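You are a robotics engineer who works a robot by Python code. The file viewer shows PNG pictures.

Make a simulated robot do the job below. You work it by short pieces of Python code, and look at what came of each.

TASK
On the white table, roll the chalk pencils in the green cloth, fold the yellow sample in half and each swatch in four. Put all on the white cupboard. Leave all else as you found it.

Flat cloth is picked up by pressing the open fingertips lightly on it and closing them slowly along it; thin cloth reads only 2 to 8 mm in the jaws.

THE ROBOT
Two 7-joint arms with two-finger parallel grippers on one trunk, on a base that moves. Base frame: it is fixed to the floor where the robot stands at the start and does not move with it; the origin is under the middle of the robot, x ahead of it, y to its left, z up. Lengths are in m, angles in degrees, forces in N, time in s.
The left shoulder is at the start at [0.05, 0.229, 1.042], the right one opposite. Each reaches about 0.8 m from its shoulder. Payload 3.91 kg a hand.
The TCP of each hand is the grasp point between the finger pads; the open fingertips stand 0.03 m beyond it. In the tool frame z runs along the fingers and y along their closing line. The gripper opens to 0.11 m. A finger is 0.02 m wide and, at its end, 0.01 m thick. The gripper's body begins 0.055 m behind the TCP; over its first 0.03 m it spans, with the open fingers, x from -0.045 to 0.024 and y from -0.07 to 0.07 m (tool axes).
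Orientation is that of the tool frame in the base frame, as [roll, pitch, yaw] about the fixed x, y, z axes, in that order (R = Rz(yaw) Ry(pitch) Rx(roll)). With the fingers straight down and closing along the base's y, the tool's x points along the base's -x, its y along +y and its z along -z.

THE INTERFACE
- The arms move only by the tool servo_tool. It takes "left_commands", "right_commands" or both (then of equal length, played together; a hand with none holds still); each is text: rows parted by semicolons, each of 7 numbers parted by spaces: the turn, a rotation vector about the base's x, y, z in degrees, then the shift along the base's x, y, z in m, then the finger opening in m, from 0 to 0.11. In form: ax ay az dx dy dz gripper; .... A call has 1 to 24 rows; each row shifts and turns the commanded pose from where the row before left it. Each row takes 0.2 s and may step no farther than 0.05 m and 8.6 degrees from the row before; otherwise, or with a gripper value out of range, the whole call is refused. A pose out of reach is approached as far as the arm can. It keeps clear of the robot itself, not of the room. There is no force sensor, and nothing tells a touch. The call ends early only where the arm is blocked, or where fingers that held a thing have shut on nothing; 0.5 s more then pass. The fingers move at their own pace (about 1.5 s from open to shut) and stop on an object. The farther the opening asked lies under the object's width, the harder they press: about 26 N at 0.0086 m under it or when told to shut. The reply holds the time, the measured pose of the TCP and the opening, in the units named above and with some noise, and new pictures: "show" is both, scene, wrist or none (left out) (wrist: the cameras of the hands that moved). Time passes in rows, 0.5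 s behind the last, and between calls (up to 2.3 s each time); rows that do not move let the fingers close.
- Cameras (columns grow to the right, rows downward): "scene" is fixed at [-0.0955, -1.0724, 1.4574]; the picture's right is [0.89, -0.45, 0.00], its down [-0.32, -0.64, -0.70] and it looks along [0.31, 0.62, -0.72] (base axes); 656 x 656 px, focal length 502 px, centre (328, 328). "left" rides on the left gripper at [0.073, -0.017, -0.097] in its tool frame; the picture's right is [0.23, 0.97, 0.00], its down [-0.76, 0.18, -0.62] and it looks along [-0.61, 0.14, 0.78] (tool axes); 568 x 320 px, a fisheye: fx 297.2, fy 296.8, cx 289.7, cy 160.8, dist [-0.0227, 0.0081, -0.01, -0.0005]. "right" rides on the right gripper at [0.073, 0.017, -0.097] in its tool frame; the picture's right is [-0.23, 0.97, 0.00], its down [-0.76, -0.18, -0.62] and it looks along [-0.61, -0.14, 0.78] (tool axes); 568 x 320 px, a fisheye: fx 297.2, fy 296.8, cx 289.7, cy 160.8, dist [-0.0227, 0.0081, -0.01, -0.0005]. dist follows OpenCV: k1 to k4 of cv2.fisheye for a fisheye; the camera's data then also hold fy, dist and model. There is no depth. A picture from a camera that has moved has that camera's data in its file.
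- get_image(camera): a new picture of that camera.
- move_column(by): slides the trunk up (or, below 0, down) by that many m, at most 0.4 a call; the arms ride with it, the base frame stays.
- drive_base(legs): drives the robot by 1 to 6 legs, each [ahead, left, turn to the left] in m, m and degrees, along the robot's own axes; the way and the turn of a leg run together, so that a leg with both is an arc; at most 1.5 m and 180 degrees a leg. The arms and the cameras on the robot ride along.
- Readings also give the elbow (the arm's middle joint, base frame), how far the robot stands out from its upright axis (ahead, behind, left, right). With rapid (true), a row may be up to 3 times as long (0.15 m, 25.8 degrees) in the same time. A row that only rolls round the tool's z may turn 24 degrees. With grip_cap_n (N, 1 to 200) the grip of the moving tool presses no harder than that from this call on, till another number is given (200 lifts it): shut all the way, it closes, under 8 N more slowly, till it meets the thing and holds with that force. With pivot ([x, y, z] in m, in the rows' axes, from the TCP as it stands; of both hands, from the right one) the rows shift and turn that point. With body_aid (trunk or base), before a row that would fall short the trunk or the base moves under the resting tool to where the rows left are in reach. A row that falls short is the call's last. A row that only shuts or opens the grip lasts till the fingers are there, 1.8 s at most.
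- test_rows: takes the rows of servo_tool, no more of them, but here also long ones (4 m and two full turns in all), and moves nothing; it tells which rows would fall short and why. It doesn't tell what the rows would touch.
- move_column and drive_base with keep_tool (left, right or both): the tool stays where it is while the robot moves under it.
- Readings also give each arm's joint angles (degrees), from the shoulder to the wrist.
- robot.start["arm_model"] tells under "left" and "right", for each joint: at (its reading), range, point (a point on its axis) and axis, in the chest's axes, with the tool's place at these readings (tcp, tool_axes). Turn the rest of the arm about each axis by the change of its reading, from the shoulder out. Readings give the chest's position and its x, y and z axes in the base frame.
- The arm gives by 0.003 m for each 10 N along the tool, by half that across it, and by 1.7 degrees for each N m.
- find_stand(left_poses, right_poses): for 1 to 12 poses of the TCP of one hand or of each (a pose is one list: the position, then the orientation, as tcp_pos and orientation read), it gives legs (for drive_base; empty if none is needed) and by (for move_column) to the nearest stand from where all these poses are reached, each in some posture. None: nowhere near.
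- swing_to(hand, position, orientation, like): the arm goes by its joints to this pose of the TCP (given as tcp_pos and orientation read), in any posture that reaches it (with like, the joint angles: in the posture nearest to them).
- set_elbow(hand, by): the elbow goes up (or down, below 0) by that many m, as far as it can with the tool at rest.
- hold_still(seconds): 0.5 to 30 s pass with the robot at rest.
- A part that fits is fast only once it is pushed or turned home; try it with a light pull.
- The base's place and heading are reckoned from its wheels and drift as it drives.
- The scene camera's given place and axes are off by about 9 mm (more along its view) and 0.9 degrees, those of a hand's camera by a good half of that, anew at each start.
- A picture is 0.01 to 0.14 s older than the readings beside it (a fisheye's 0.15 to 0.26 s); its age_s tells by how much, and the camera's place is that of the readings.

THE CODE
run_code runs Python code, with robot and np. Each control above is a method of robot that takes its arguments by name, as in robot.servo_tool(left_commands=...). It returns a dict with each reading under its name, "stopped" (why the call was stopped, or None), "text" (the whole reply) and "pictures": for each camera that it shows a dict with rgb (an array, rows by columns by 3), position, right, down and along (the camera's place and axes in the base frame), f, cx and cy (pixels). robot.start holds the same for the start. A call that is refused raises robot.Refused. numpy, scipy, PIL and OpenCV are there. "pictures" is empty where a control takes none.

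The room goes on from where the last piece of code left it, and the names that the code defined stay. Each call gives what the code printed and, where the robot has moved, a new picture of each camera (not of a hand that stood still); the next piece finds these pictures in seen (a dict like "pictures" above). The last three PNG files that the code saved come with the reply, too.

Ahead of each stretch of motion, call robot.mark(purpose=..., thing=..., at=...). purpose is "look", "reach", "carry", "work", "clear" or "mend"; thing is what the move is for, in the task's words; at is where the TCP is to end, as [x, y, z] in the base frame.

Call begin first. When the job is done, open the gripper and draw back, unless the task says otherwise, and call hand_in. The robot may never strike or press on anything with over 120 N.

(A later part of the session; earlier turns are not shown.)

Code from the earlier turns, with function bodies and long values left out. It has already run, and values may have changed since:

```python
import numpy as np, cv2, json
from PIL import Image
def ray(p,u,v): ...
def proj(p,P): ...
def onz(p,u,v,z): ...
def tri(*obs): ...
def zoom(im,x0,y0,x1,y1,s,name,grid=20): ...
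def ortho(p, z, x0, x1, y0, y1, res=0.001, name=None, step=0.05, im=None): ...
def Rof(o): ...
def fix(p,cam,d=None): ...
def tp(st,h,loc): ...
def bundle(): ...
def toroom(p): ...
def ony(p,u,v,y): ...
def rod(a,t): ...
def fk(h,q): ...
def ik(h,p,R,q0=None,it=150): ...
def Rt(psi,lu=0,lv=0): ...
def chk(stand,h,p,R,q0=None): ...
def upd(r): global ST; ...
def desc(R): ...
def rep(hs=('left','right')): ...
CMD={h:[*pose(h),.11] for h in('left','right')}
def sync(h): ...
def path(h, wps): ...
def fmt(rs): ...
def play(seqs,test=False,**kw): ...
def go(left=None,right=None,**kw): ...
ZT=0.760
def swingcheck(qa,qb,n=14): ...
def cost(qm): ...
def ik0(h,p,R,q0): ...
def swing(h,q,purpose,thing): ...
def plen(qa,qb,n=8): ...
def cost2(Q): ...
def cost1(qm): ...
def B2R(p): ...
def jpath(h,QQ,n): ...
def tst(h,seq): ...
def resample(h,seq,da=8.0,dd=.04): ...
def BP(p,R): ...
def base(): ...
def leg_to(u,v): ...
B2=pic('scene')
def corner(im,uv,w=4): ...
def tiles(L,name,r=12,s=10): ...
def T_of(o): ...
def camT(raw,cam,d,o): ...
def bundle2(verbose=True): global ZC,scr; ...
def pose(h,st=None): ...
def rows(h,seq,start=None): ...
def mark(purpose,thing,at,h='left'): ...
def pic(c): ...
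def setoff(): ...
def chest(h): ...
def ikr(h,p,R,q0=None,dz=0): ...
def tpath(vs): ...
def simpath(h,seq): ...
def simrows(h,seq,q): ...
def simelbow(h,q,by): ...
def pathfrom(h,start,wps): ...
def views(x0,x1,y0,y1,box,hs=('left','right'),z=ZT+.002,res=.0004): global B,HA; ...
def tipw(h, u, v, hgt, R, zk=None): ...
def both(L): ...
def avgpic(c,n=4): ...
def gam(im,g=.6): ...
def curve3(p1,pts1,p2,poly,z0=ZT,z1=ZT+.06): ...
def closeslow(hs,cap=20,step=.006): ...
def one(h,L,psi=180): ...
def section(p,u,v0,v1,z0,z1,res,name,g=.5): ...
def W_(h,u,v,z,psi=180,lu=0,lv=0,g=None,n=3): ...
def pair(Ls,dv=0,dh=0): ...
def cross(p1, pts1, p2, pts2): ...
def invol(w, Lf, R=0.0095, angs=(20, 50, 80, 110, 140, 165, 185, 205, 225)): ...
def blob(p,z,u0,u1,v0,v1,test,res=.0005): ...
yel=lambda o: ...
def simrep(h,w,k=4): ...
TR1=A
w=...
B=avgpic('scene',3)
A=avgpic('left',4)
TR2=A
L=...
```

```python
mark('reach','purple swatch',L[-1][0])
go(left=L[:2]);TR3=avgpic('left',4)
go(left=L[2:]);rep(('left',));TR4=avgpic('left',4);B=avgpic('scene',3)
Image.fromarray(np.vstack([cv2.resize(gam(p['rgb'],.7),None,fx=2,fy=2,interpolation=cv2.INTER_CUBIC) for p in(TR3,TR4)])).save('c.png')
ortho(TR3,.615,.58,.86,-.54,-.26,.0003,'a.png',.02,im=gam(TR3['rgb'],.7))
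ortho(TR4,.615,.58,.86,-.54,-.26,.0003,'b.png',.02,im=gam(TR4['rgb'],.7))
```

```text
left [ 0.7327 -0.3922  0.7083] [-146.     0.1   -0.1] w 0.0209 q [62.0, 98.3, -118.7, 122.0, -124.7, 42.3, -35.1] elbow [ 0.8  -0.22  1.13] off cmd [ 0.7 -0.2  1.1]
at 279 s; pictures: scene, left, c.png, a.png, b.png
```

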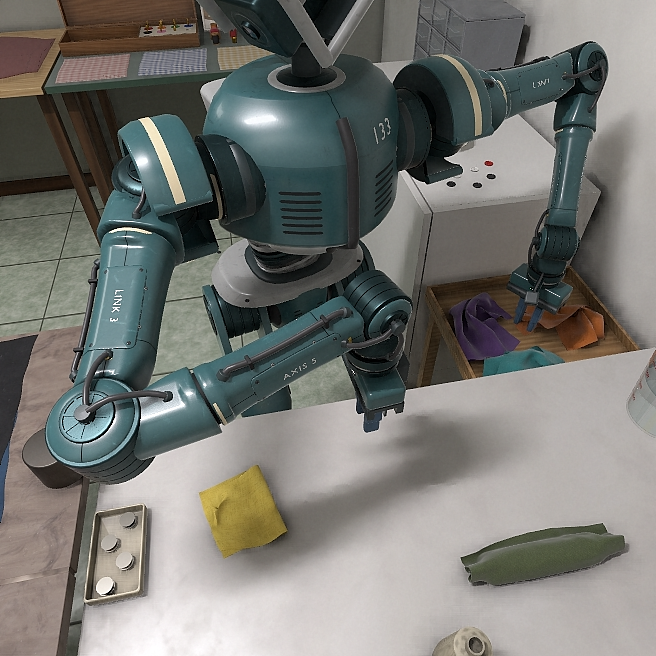

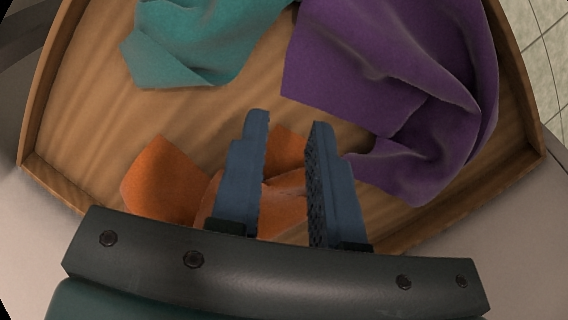

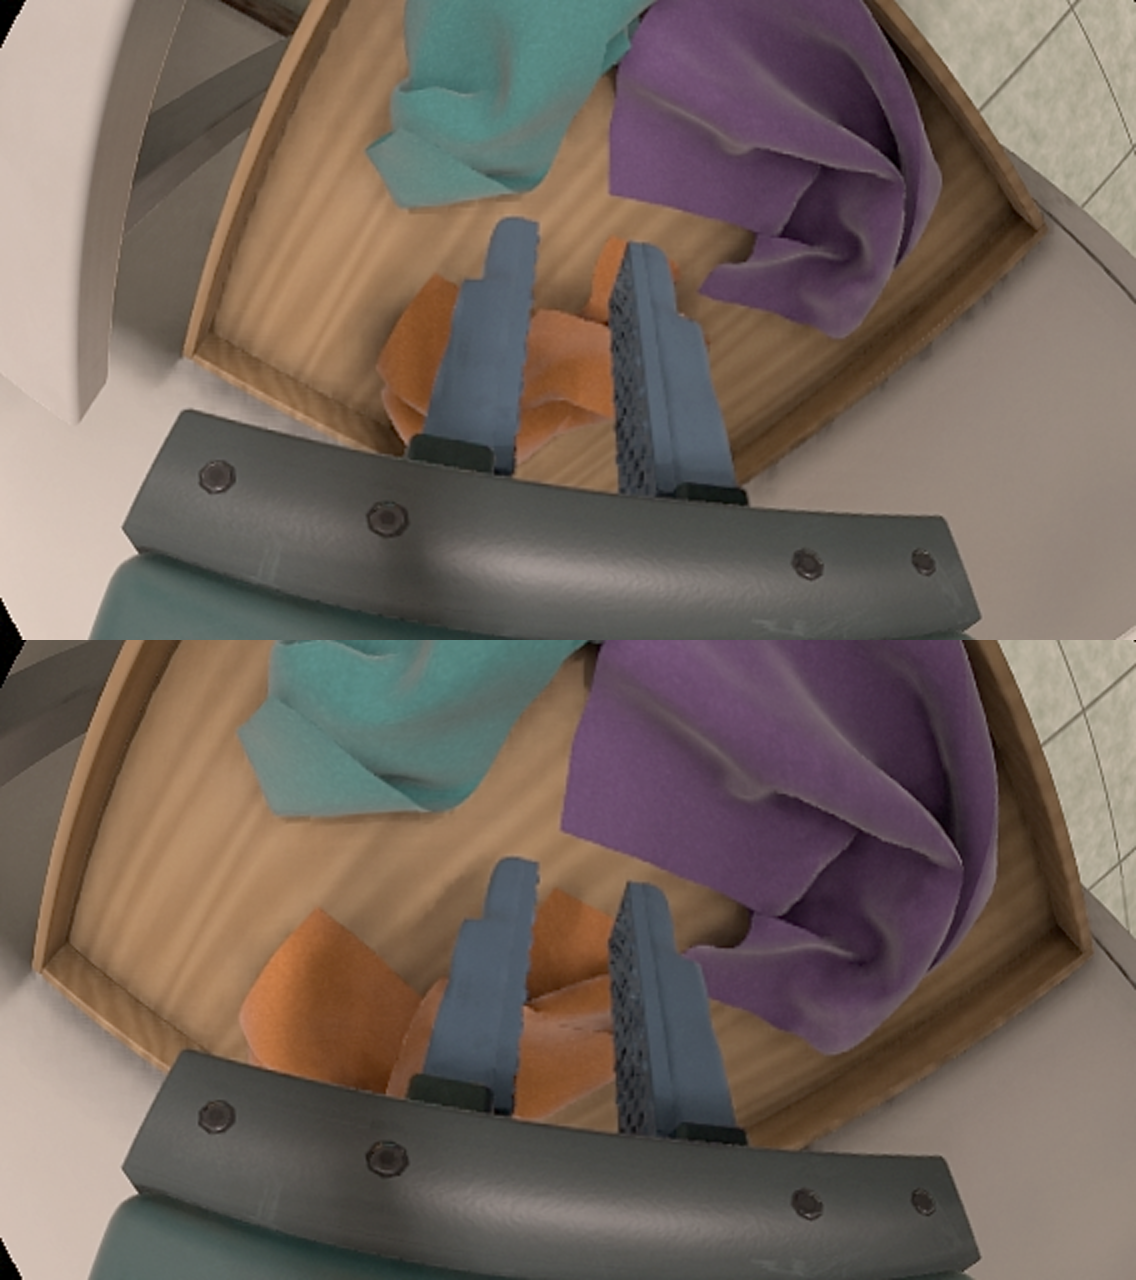

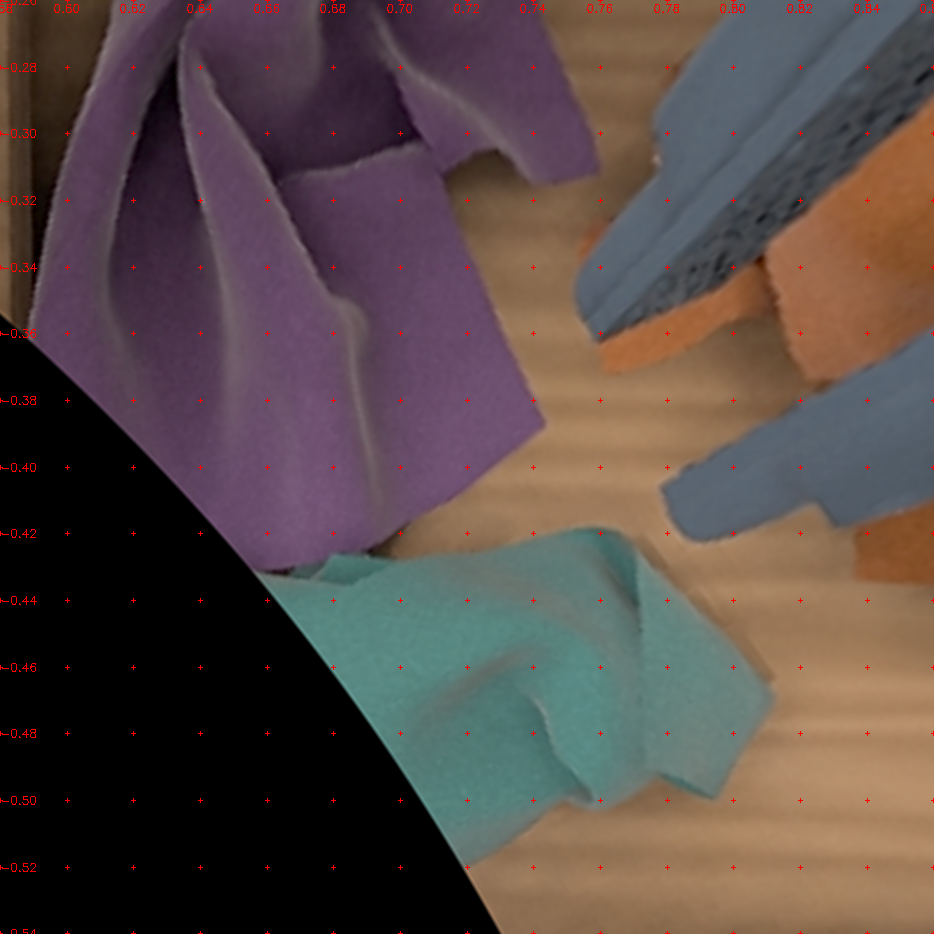

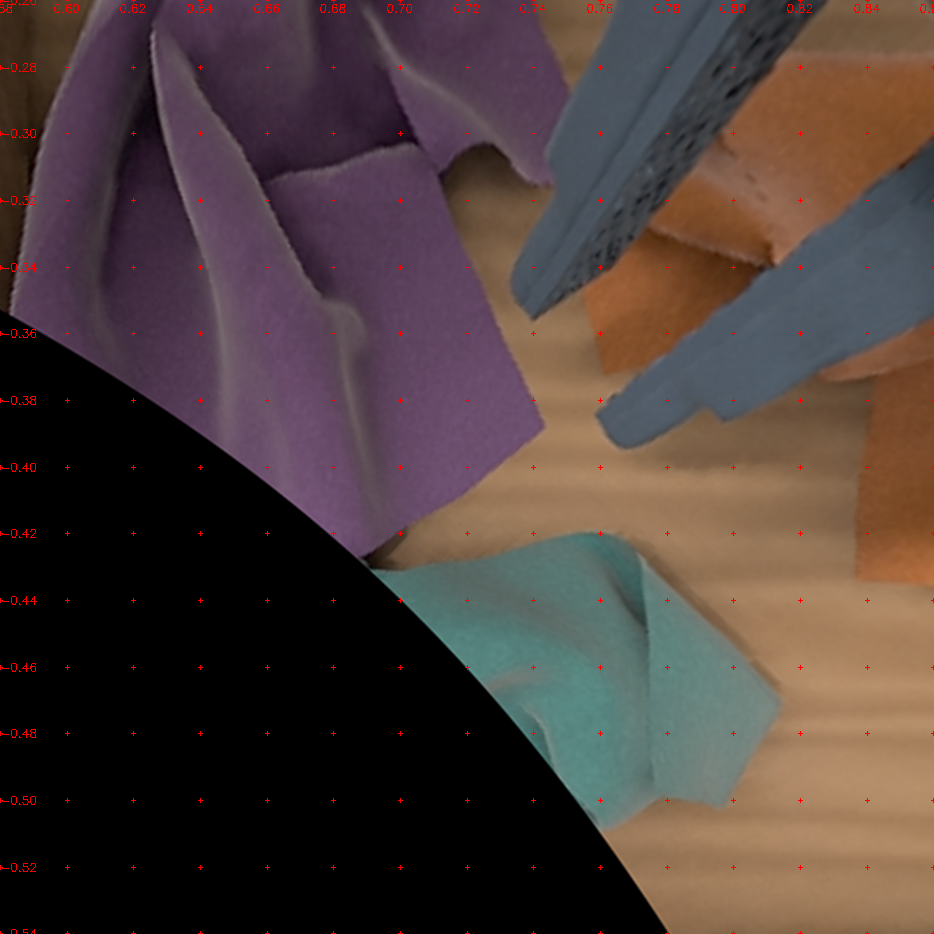

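```python
print(tri((TR1,394,134),(TR2,391,174.5),(TR3,305,96.5),(TR4,281,95.2)))
print('orange c',tri((TR3,218,137),(TR4,159.5,133.5)))
print('teal c',tri((TR3,200,104),(TR4,138,88)),tri((TR3,183.5,75.5),(TR4,119.5,47.5)))
print('floor corner',tri((TR3,107,166),(TR4,35,152)))
print('rim corner',tri((TR3,92,177),(TR4,16,165)),tri((TR3,523,115),(TR4,546,156)))
```

```text
(array([ 0.7411, -0.3891,  0.6208]), [0.0003220482356968873, 0.0004733149033961571, 0.00021523537853516156, 5.272893998217118e-05])
orange c (array([ 0.8365, -0.4326,  0.6154]), [0.000295493675189443, 0.0002954936751894086])
teal c (array([ 0.8064, -0.4683,  0.6258]), [0.000346939789334264, 0.00034693978933410957]) (array([ 0.7878, -0.4966,  0.6286]), [0.0009203849094025581, 0.0009203849094025211])
floor corner (array([ 0.9673, -0.5375,  0.6181]), [0.000855759081207213, 0.0008557590812069664])
rim corner (array([ 0.9692, -0.5463,  0.6459]), [0.0015112724294554898, 0.0015112724294553499]) (array([ 0.5821, -0.1922,  0.6431]), [0.0015372568565360217, 0.0015372568565358107])
at 279 s; pictures: none, as the robot has not moved
```

```python
def offz(h): return (pose(h)[0]-CMD[h][0])[2]
def settle(h,lo=.0022,steps=3):
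    for i in range(steps):
        o=offz(h)
        if o>=lo: return True
        p,R,g=CMD[h];go(**{h:[(p-np.array([0,0,.0025]),R,None,1)]})
    return offz(h)>=lo
w=[W_('left',.7274,-.3897,-.128,psi=215,g=.022,n=3),W_('left',.7274,-.3897,-.1455,psi=215,g=.022,n=3)]
mark('reach','purple swatch',w[-1][0])
go(left=w);rep(('left',))
if settle('left'):
    rep(('left',));closeslow(['left']);rep(('left',))
A=avgpic('left',3);zoom(gam(A['rgb'],.7),160,0,460,200,4,'a.png',10)
```

```text
left [ 0.7277 -0.3892  0.6538] [-144.9   -0.2   -0.2] w 0.0209 q [57.0, 87.8, -123.2, 113.7, -133.9, 34.2, -21.8] elbow [ 0.81 -0.26  1.1 ] off cmd [0.3 0.5 7.1]
left [ 0.7277 -0.3892  0.6538] [-144.9   -0.2   -0.2] w 0.0209 q [57.0, 87.8, -123.2, 113.7, -133.9, 34.2, -21.8] elbow [ 0.81 -0.26  1.1 ] off cmd [0.3 0.5 7.1]
left [ 0.7273 -0.3901  0.6535] [-144.8   -0.2   -0.2] w 0.0011 q [57.0, 87.8, -123.1, 113.8, -133.7, 34.4, -21.8] elbow [ 0.81 -0.26  1.1 ] off cmd [-0.1 -0.4  6.8]
at 281 s; pictures: scene, left, a.png
```

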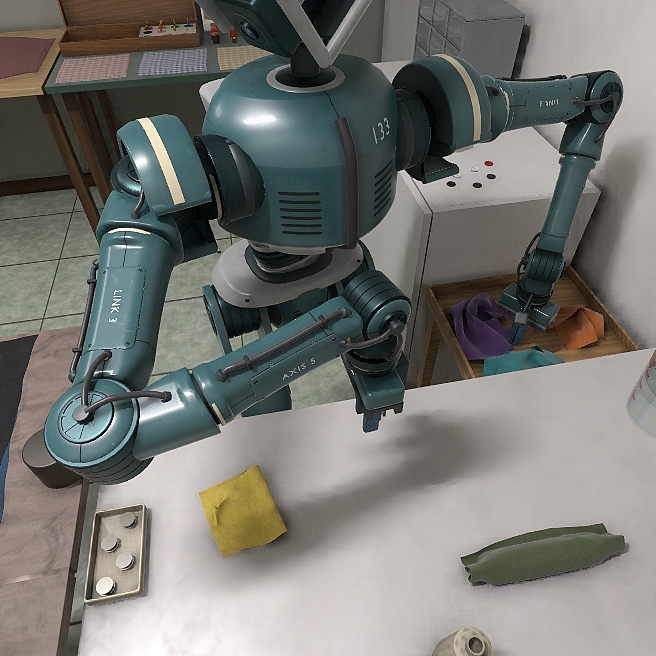

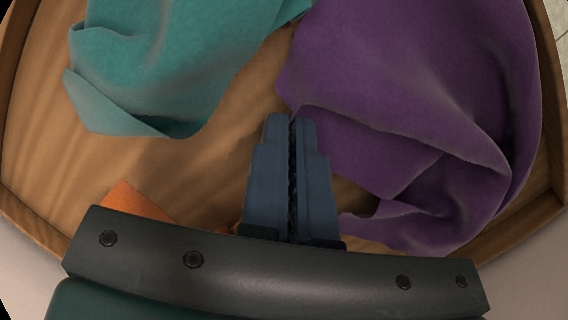

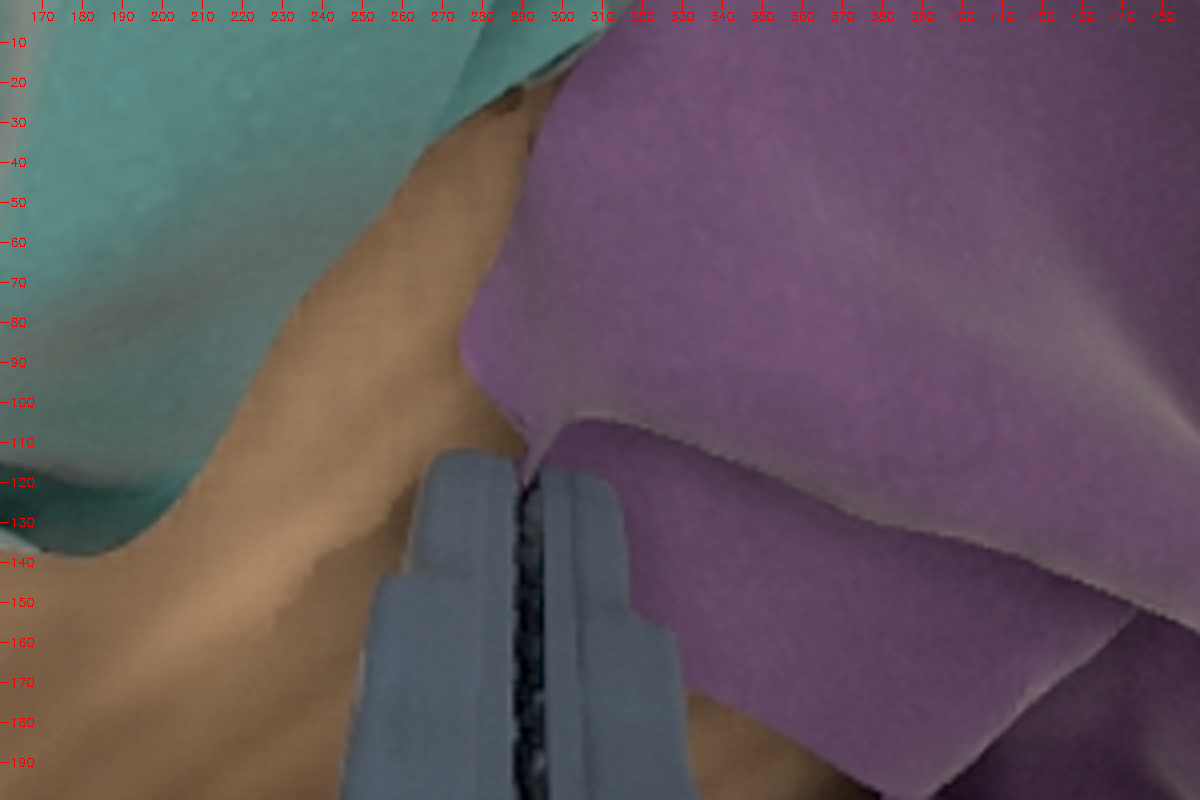

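```python
w=[W_('left',.727,-.392,-.10,psi=215,n=3),W_('left',.722,-.43,.02,psi=210,n=4),W_('left',.69,-.53,.15,psi=200,n=5),W_('left',.61,-.63,.28,psi=190,n=5),W_('left',.52,-.70,.32,psi=180,n=5)]
r=go(left=w,test=True);simrep('left',w,3)
if 'every row' in r['text']:
    mark('carry','purple swatch',w[-1][0])
    go(left=w);rep()
B=avgpic('scene',3);A_=avgpic('right',2);A=avgpic('left',2)
zoom(gam(B['rgb'],.7),416,220,656,500,4,'a.png',10)
```

```text
every row is in reach
left [  57.   88. -123.  114. -133.   34.  -22.] 0.0 [ 0.8  -0.25  1.1 ]
left [  62.   99. -117.  124. -125.   44.  -35.] 0.0 [ 0.79 -0.2   1.13]
left [  68.  107. -102.  134. -110.   62.  -46.] 0.0 [ 0.77 -0.17  1.15]
left [ 76. 100. -88. 136. -96.  80. -47.] 0.0 [ 0.78 -0.2   1.13]
left [ 85.  85. -77. 131. -85.  96. -43.] 0.0 [ 0.81 -0.28  1.13]
left [ 95.  64. -71. 121. -76. 109. -36.] 0.0 [ 0.8  -0.39  1.14]
left [100.  46. -71. 110. -74. 112. -33.] 0.0 [ 0.77 -0.48  1.17]
left [102.  35. -72. 102. -74. 112. -36.] 0.0 [ 0.73 -0.52  1.18]
left [102.  35. -72. 102. -74. 112. -36.] 0.0 [ 0.73 -0.52  1.18]
left [ 0.52   -0.6998  1.1135] [-179.8   -0.3    0.1] w 0.0011 q [112.7, 36.8, -85.1, 102.1, -68.1, 103.9, -38.5] elbow [ 0.75 -0.51  1.22] off cmd [0.  0.2 1.3]
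right [ 0.2996 -0.6801  0.8989] [-174.8    0.1    0.3] w 0.0209 q [74.1, 30.6, -81.3, 124.2, 78.6, -98.2, 14.1] elbow [ 0.02 -0.77  1.05] off cmd [-0.4 -0.1  0.4]
at 287 s; pictures: scene, left, a.png
```

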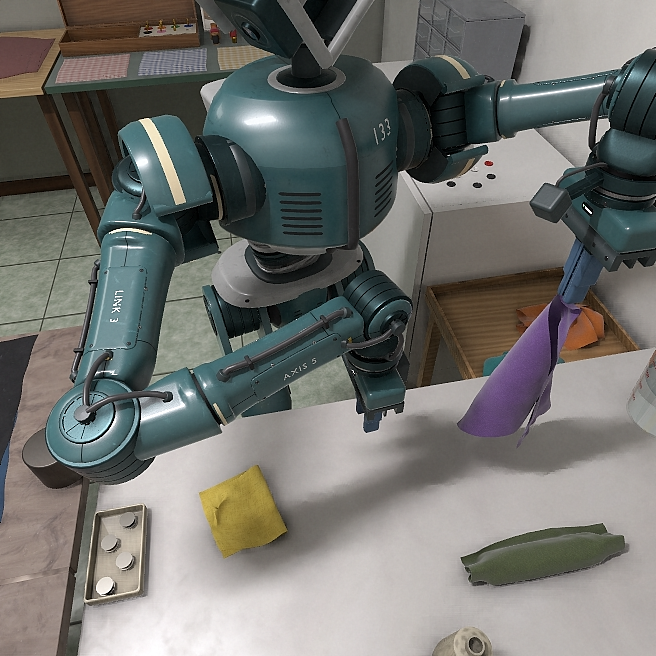

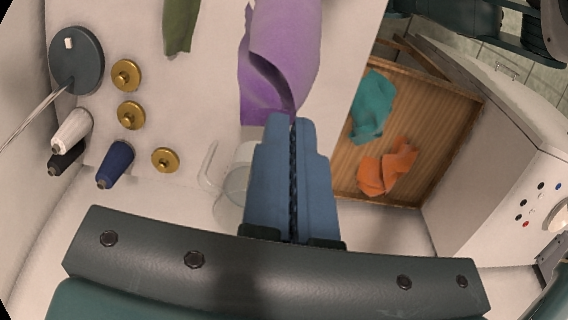

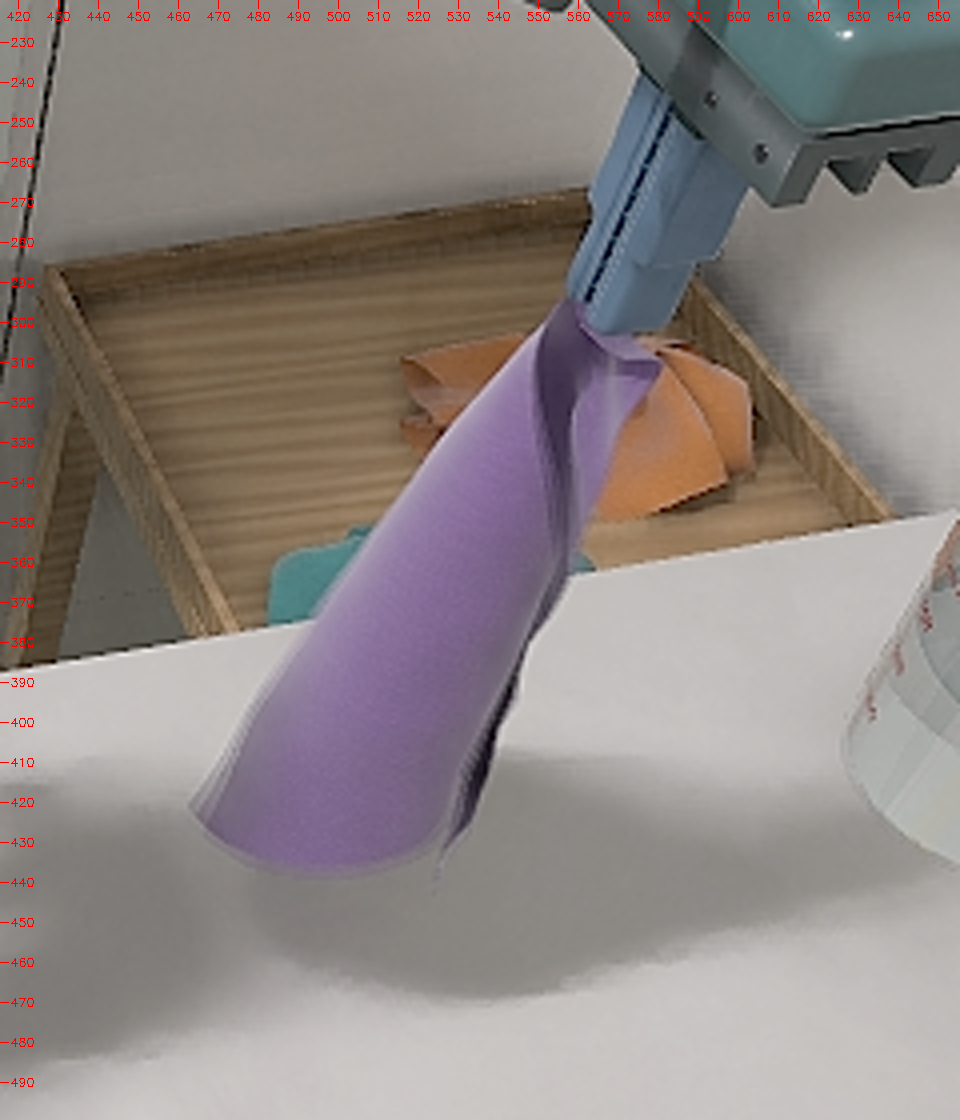

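```python
B=pic('scene');A_=pic('right');A=pic('left')
zoom(gam(B['rgb'],.7),440,270,620,470,5,'a.png',10)
zoom(gam(A['rgb'],.7),190,0,380,160,6,'b.png',10)
Image.fromarray(cv2.resize(gam(A_['rgb'],.7),None,fx=2,fy=2,interpolation=cv2.INTER_CUBIC)).save('c.png')
```

```text
at 289 s; pictures: a.png, b.png, c.png
```

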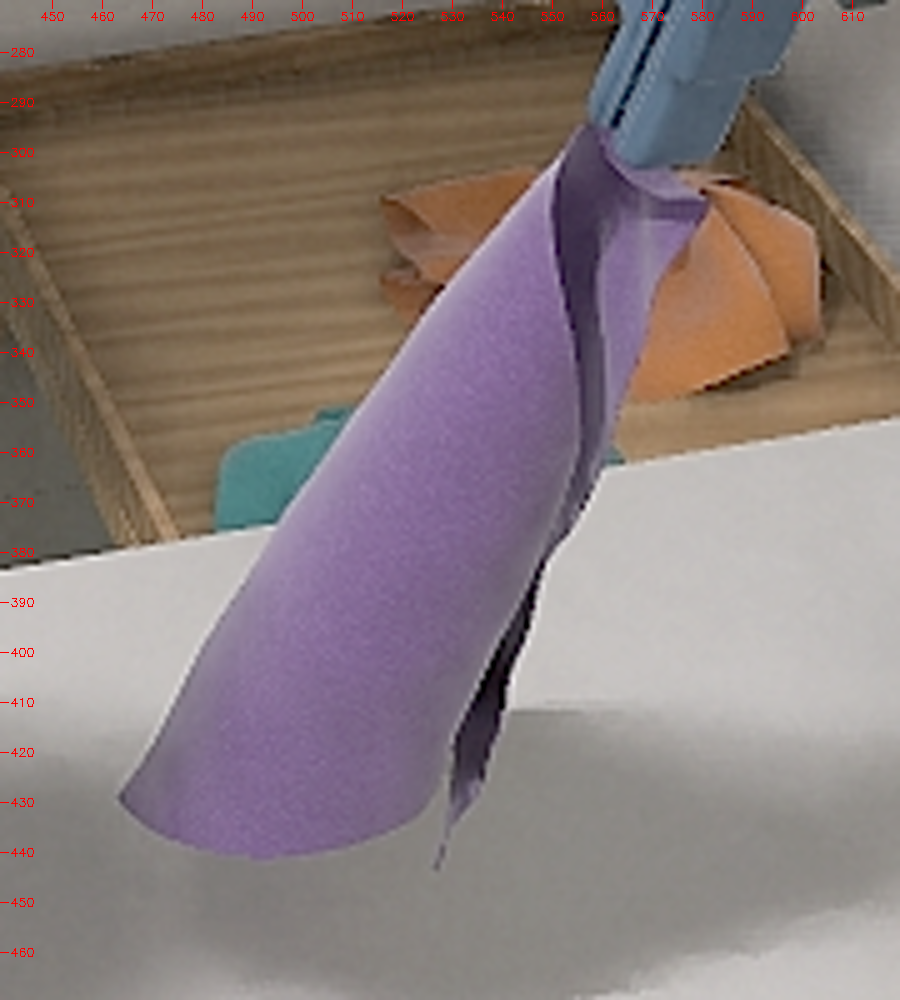

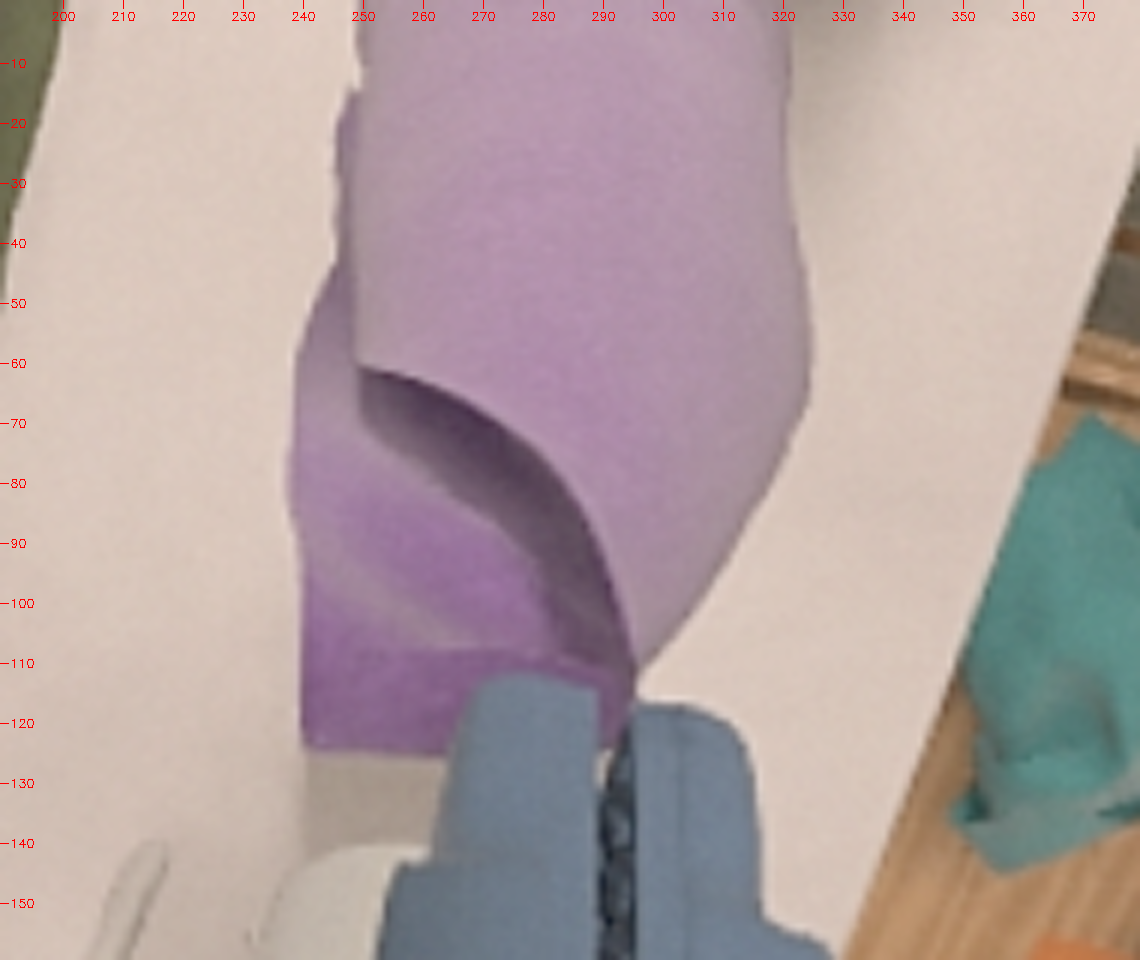

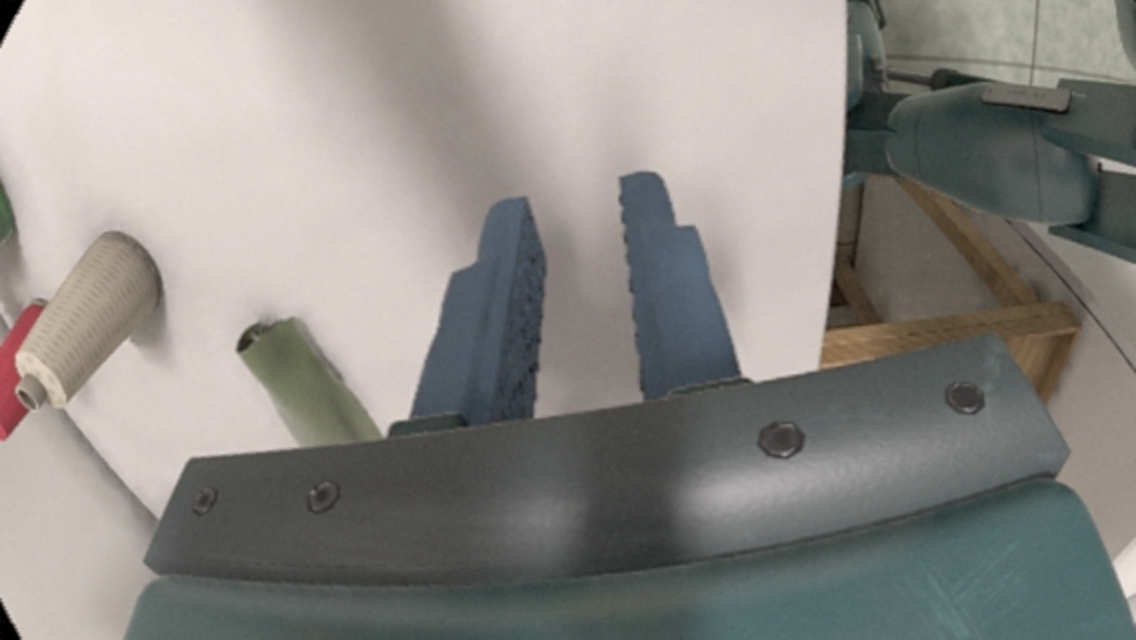

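```python
tip=pose('left')[0]+pose('left')[1][:,2]*.03
for px in[(463,429),(490,441),(526,430),(527,443),(536,427)]:
    print(px,[(z,tuple(np.round(onz(B,*px,z)[:2],3)),round(np.linalg.norm(onz(B,*px,z)-tip),3),tuple(np.round(proj(A,onz(B,*px,z)[None])[0]))) for z in(.80,.84,.88,.92)])
print(tri((B,581,309),(A,240,124)),tip)
```

```text
(463, 429) [(0.8, (np.float64(0.458), np.float64(-0.685)), np.float64(0.291), (np.float64(311.0), np.float64(-19.0))), (0.84, (np.float64(0.441), np.float64(-0.708)), np.float64(0.256), (np.float64(299.0), np.float64(-34.0))), (0.88, (np.float64(0.425), np.float64(-0.73)), np.float64(0.227), (np.float64(282.0), np.float64(-53.0))), (0.92, (np.float64(0.408), np.float64(-0.752)), np.float64(0.205), (np.float64(261.0), np.float64(-75.0)))]
(490, 441) [(0.8, (np.float64(0.49), np.float64(-0.713)), np.float64(0.285), (np.float64(285.0), np.float64(-2.0))), (0.84, (np.float64(0.471), np.float64(-0.734)), np.float64(0.251), (np.float64(271.0), np.float64(-16.0))), (0.88, (np.float64(0.453), np.float64(-0.755)), np.float64(0.221), (np.float64(253.0), np.float64(-33.0))), (0.92, (np.float64(0.435), np.float64(-0.775)), np.float64(0.199), (np.float64(230.0), np.float64(-53.0)))]
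(526, 430) [(0.8, (np.float64(0.551), np.float64(-0.706)), np.float64(0.285), (np.float64(280.0), np.float64(41.0))), (0.84, (np.float64(0.529), np.float64(-0.727)), np.float64(0.245), (np.float64(266.0), np.float64(29.0))), (0.88, (np.float64(0.507), np.float64(-0.748)), np.float64(0.21), (np.float64(249.0), np.float64(15.0))), (0.92, (np.float64(0.485), np.float64(-0.769)), np.float64(0.181), (np.float64(226.0), np.float64(-3.0)))]
(527, 443) [(0.8, (np.float64(0.543), np.float64(-0.727)), np.float64(0.286), (np.float64(267.0), np.float64(32.0))), (0.84, (np.float64(0.521), np.float64(-0.747)), np.float64(0.248), (np.float64(252.0), np.float64(20.0))), (0.88, (np.float64(0.5), np.float64(-0.767)), np.float64(0.215), (np.float64(234.0), np.float64(6.0))), (0.92, (np.float64(0.478), np.float64(-0.787)), np.float64(0.19), (np.float64(210.0), np.float64(-12.0)))]
(536, 427) [(0.8, (np.float64(0.569), np.float64(-0.704)), np.float64(0.288), (np.float64(279.0), np.float64(52.0))), (0.84, (np.float64(0.546), np.float64(-0.725)), np.float64(0.246), (np.float64(265.0), np.float64(41.0))), (0.88, (np.float64(0.523), np.float64(-0.747)), np.float64(0.209), (np.float64(248.0), np.float64(28.0))), (0.92, (np.float64(0.5), np.float64(-0.768)), np.float64(0.178), (np.float64(225.0), np.float64(11.0)))]
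(array([ 0.5237, -0.724 ,  1.0817]), [0.0008848027461886548, 0.000884802746188788]) [ 0.5202 -0.6998  1.0835]
at 289 s; pictures: none, as the robot has not moved
```

```python
L=[W_('left',.425,-.775,.335,psi=97,n=11),W_('left',.435,-.768,.305,psi=95,n=3),W_('left',.48,-.733,.26,psi=95,lu=4,lv=4,n=3),W_('left',.545,-.68,.18,psi=95,lu=8,lv=8,n=4),W_('left',.595,-.64,.10,psi=95,lu=12,lv=10,n=4),W_('left',.615,-.625,.045,psi=95,lu=14,lv=10,n=3)]
R_=[W_('right',.24,-.70,.11,psi=185,n=6)]
r=go(left=L,right=R_,test=True);simrep('left',L,3)
```

```text
every row is in reach
left [112.  36. -84. 102. -68. 104. -46.] 0.0 [ 0.73 -0.51  1.22]
left [110.  30. -82.  96. -70. 105. -67.] 0.0 [ 0.71 -0.53  1.22]
left [109.  21. -81.  87. -72. 106. -90.] 0.0 [ 0.67 -0.57  1.22]
left [ 108.   14.  -79.   80.  -75.  107. -113.] 0.0 [ 0.64 -0.58  1.22]
left [ 106.   15.  -79.   83.  -76.  106. -121.] 0.0 [ 0.65 -0.59  1.21]
left [ 101.   27.  -79.   97.  -79.  100. -120.] 0.0 [ 0.7  -0.56  1.18]
left [  94.   44.  -80.  114.  -83.   92. -121.] 0.0 [ 0.76 -0.49  1.14]
left [  85.   59.  -82.  124.  -90.   82. -128.] 0.0 [ 0.8  -0.42  1.11]
left [  77.   71.  -85.  126.  -95.   71. -138.] 0.0 [ 0.81 -0.35  1.1 ]
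left [  70.   74.  -89.  123.  -98.   62. -145.] 0.0 [ 0.81 -0.33  1.09]
left [  70.   74.  -89.  123.  -98.   62. -145.] 0.0 [ 0.81 -0.33  1.09]
at 289 s; pictures: scene
```

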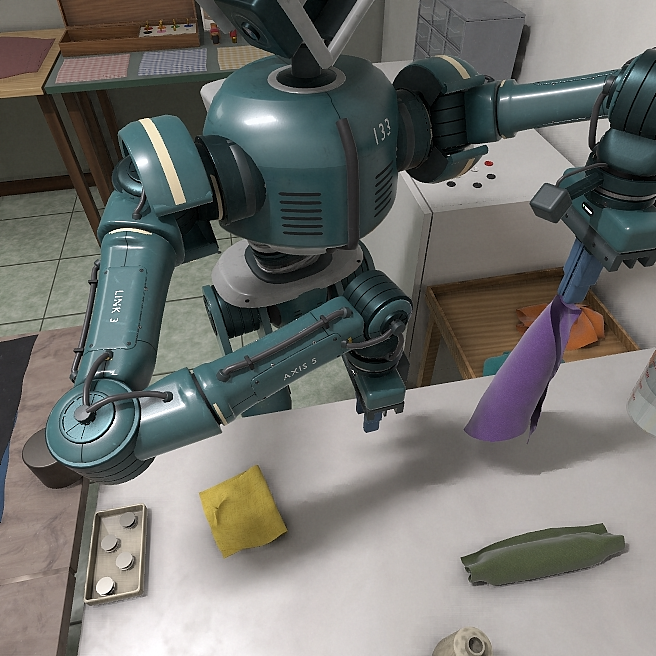

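```python
mark('carry','purple swatch',L[-1][0])
go(left=L[:1],right=R_);rep()
B=pic('scene');A=pic('left');A_=pic('right')
zoom(gam(B['rgb'],.7),400,330,620,560,5,'a.png',10)
zoom(gam(A['rgb'],.7),190,0,380,160,6,'b.png',10)
```

```text
left [ 0.426  -0.7748  1.1281] [97.2  0.1  0. ] w 0.0011 q [111.9, 14.4, -84.5, 79.5, -70.5, 104.0, -121.6] elbow [ 0.65 -0.59  1.24] off cmd [1.  0.2 0.9]
right [ 0.2397 -0.6999  0.8989] [-174.8    0.1    0.3] w 0.0209 q [73.2, 43.8, -79.7, 129.6, 79.4, -96.7, 6.4] elbow [-0.05 -0.75  1.06] off cmd [-0.3  0.1  0.4]
at 292 s; pictures: scene, right, left, a.png, b.png
```

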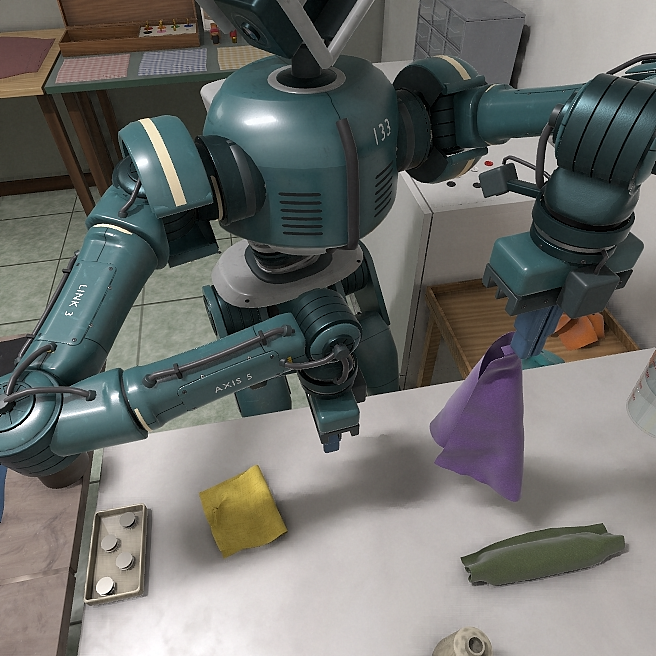

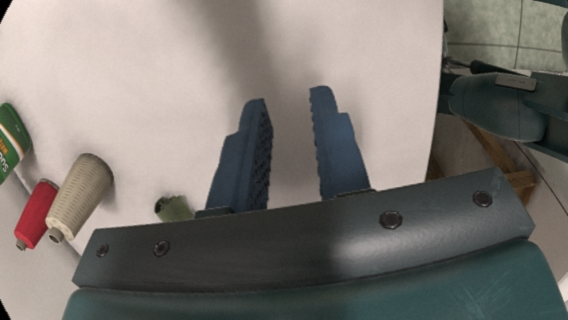

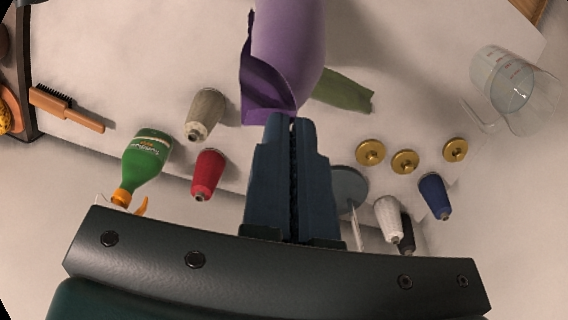

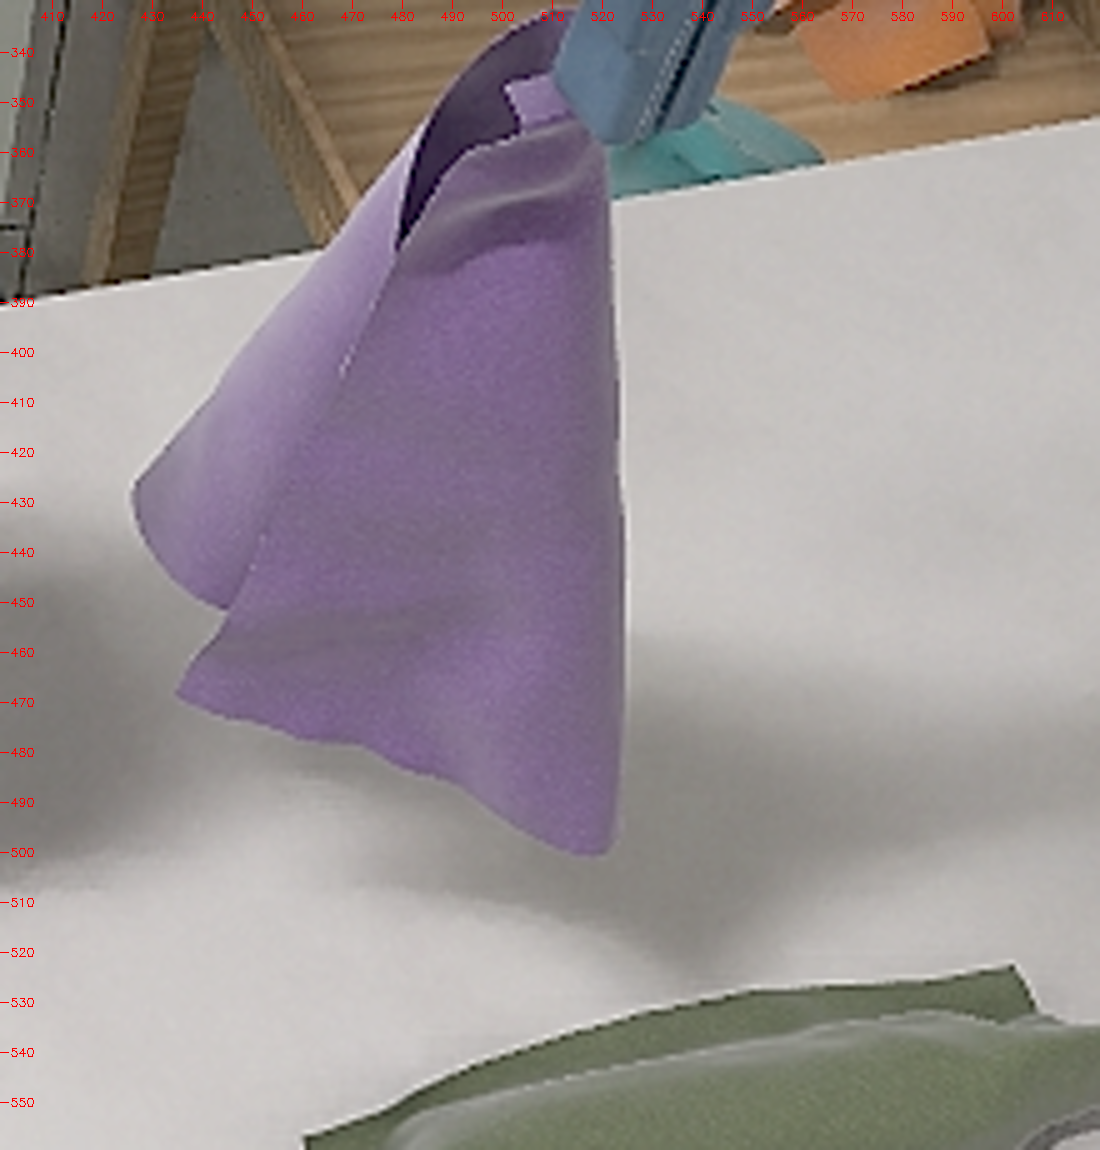

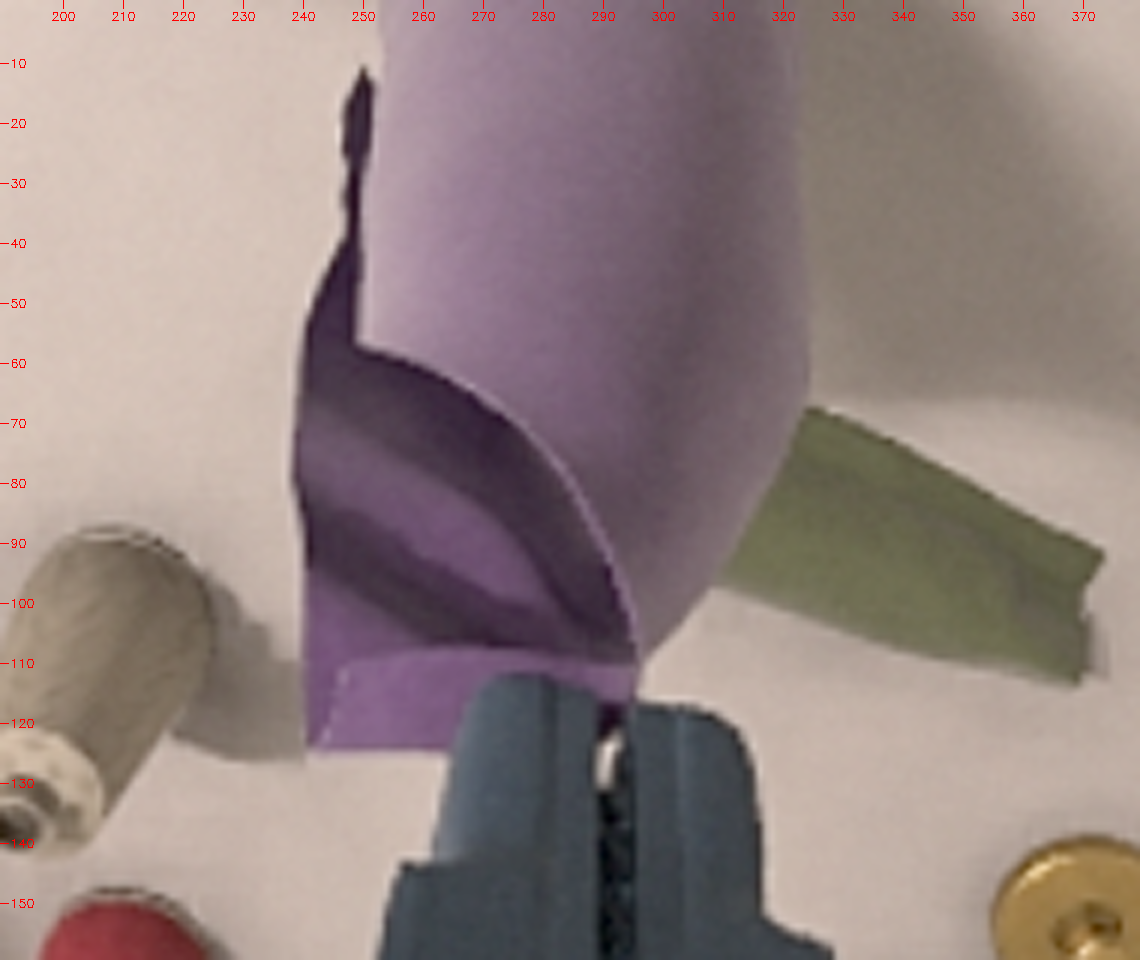

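```python
tip=pose('left')[0]+pose('left')[1][:,2]*.03
c,e=tri((B,435,468),(A,250,11));print(c,e,np.linalg.norm(c-tip),tip)
cross(A,[(247,20),(248,35),(241,55),(238.5,80),(240,100),(240,123)],B,[(435,468),(445,452),(455,430),(468,404),(479,381),(493,361),(504,356),(500.5,347)])
for z in(.78,.80,.82,.84):print(onz(B,520,500,z),np.linalg.norm(onz(B,520,500,z)-tip),proj(A,onz(B,520,500,z)[None]))
```

```text
[ 0.3726 -0.7696  0.8638] [0.0009057272311023803, 0.0009057272311023717] 0.2402973012757073 [ 0.426  -0.7748  1.0981]
(247, 20) [ 0.374  -0.7747  0.8927] 0.0
(248, 35) [ 0.3842 -0.7722  0.9623] 0.0
(241, 55) [ 0.3866 -0.7756  1.0109] 0.0001
(238.5, 80) [ 0.3921 -0.7755  1.0566] 0.0001
(240, 100) [ 0.397  -0.7765  1.0795] 0.0001
(240, 123) [ 0.4007 -0.7814  1.0945] 0.0001
[ 0.5018 -0.8009  0.78  ] 0.3280126143252127 [[331.2945  49.8295]]
[ 0.4925 -0.8084  0.8   ] 0.30724174992293074 [[325.2399  55.7311]]
[ 0.4832 -0.8159  0.82  ] 0.28685773037934525 [[318.6631  62.1878]]
[ 0.4739 -0.8234  0.84  ] 0.2669491878701149 [[311.509   69.2662]]
at 292 s; pictures: none, as the robot has not moved
```

```python
L=[W_('left',.37,-.785,.335,psi=100,n=4),W_('left',.375,-.783,.305,psi=101,n=3),W_('left',.44,-.755,.265,psi=103,lu=4,lv=2,n=3),W_('left',.525,-.715,.19,psi=106,lu=8,lv=4,n=4),W_('left',.595,-.68,.11,psi=108,lu=11,lv=5,n=4),W_('left',.625,-.665,.05,psi=110,lu=12,lv=6,n=3)]
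r=go(left=L,test=True)
if 'every row' in r['text']:
    mark('carry','purple swatch',L[-1][0])
    go(left=L);rep()
B=avgpic('scene',3);A=avgpic('left',2)
zoom(gam(B['rgb'],.7),360,360,620,560,4,'a.png',10)
ortho(B,ZT+.01,.25,.70,-.90,-.57,.0004,'b.png',.02,im=gam(B['rgb'],.7))
```

```text
every row is in reach
left [ 0.6325 -0.6613  0.8423] [110.1  11.9   5.9] w 0.0011 q [80.1, 65.5, -96.6, 112.5, -92.1, 66.2, -131.4] elbow [ 0.82 -0.39  1.1 ] off cmd [1.3 0.6 0.9]
right [ 0.2397 -0.6999  0.8989] [-174.8    0.1    0.3] w 0.0209 q [73.0, 43.8, -79.8, 129.6, 79.2, -96.6, 6.3] elbow [-0.05 -0.75  1.06] off cmd [-0.3  0.1  0.4]
at 298 s; pictures: scene, left, a.png, b.png
```

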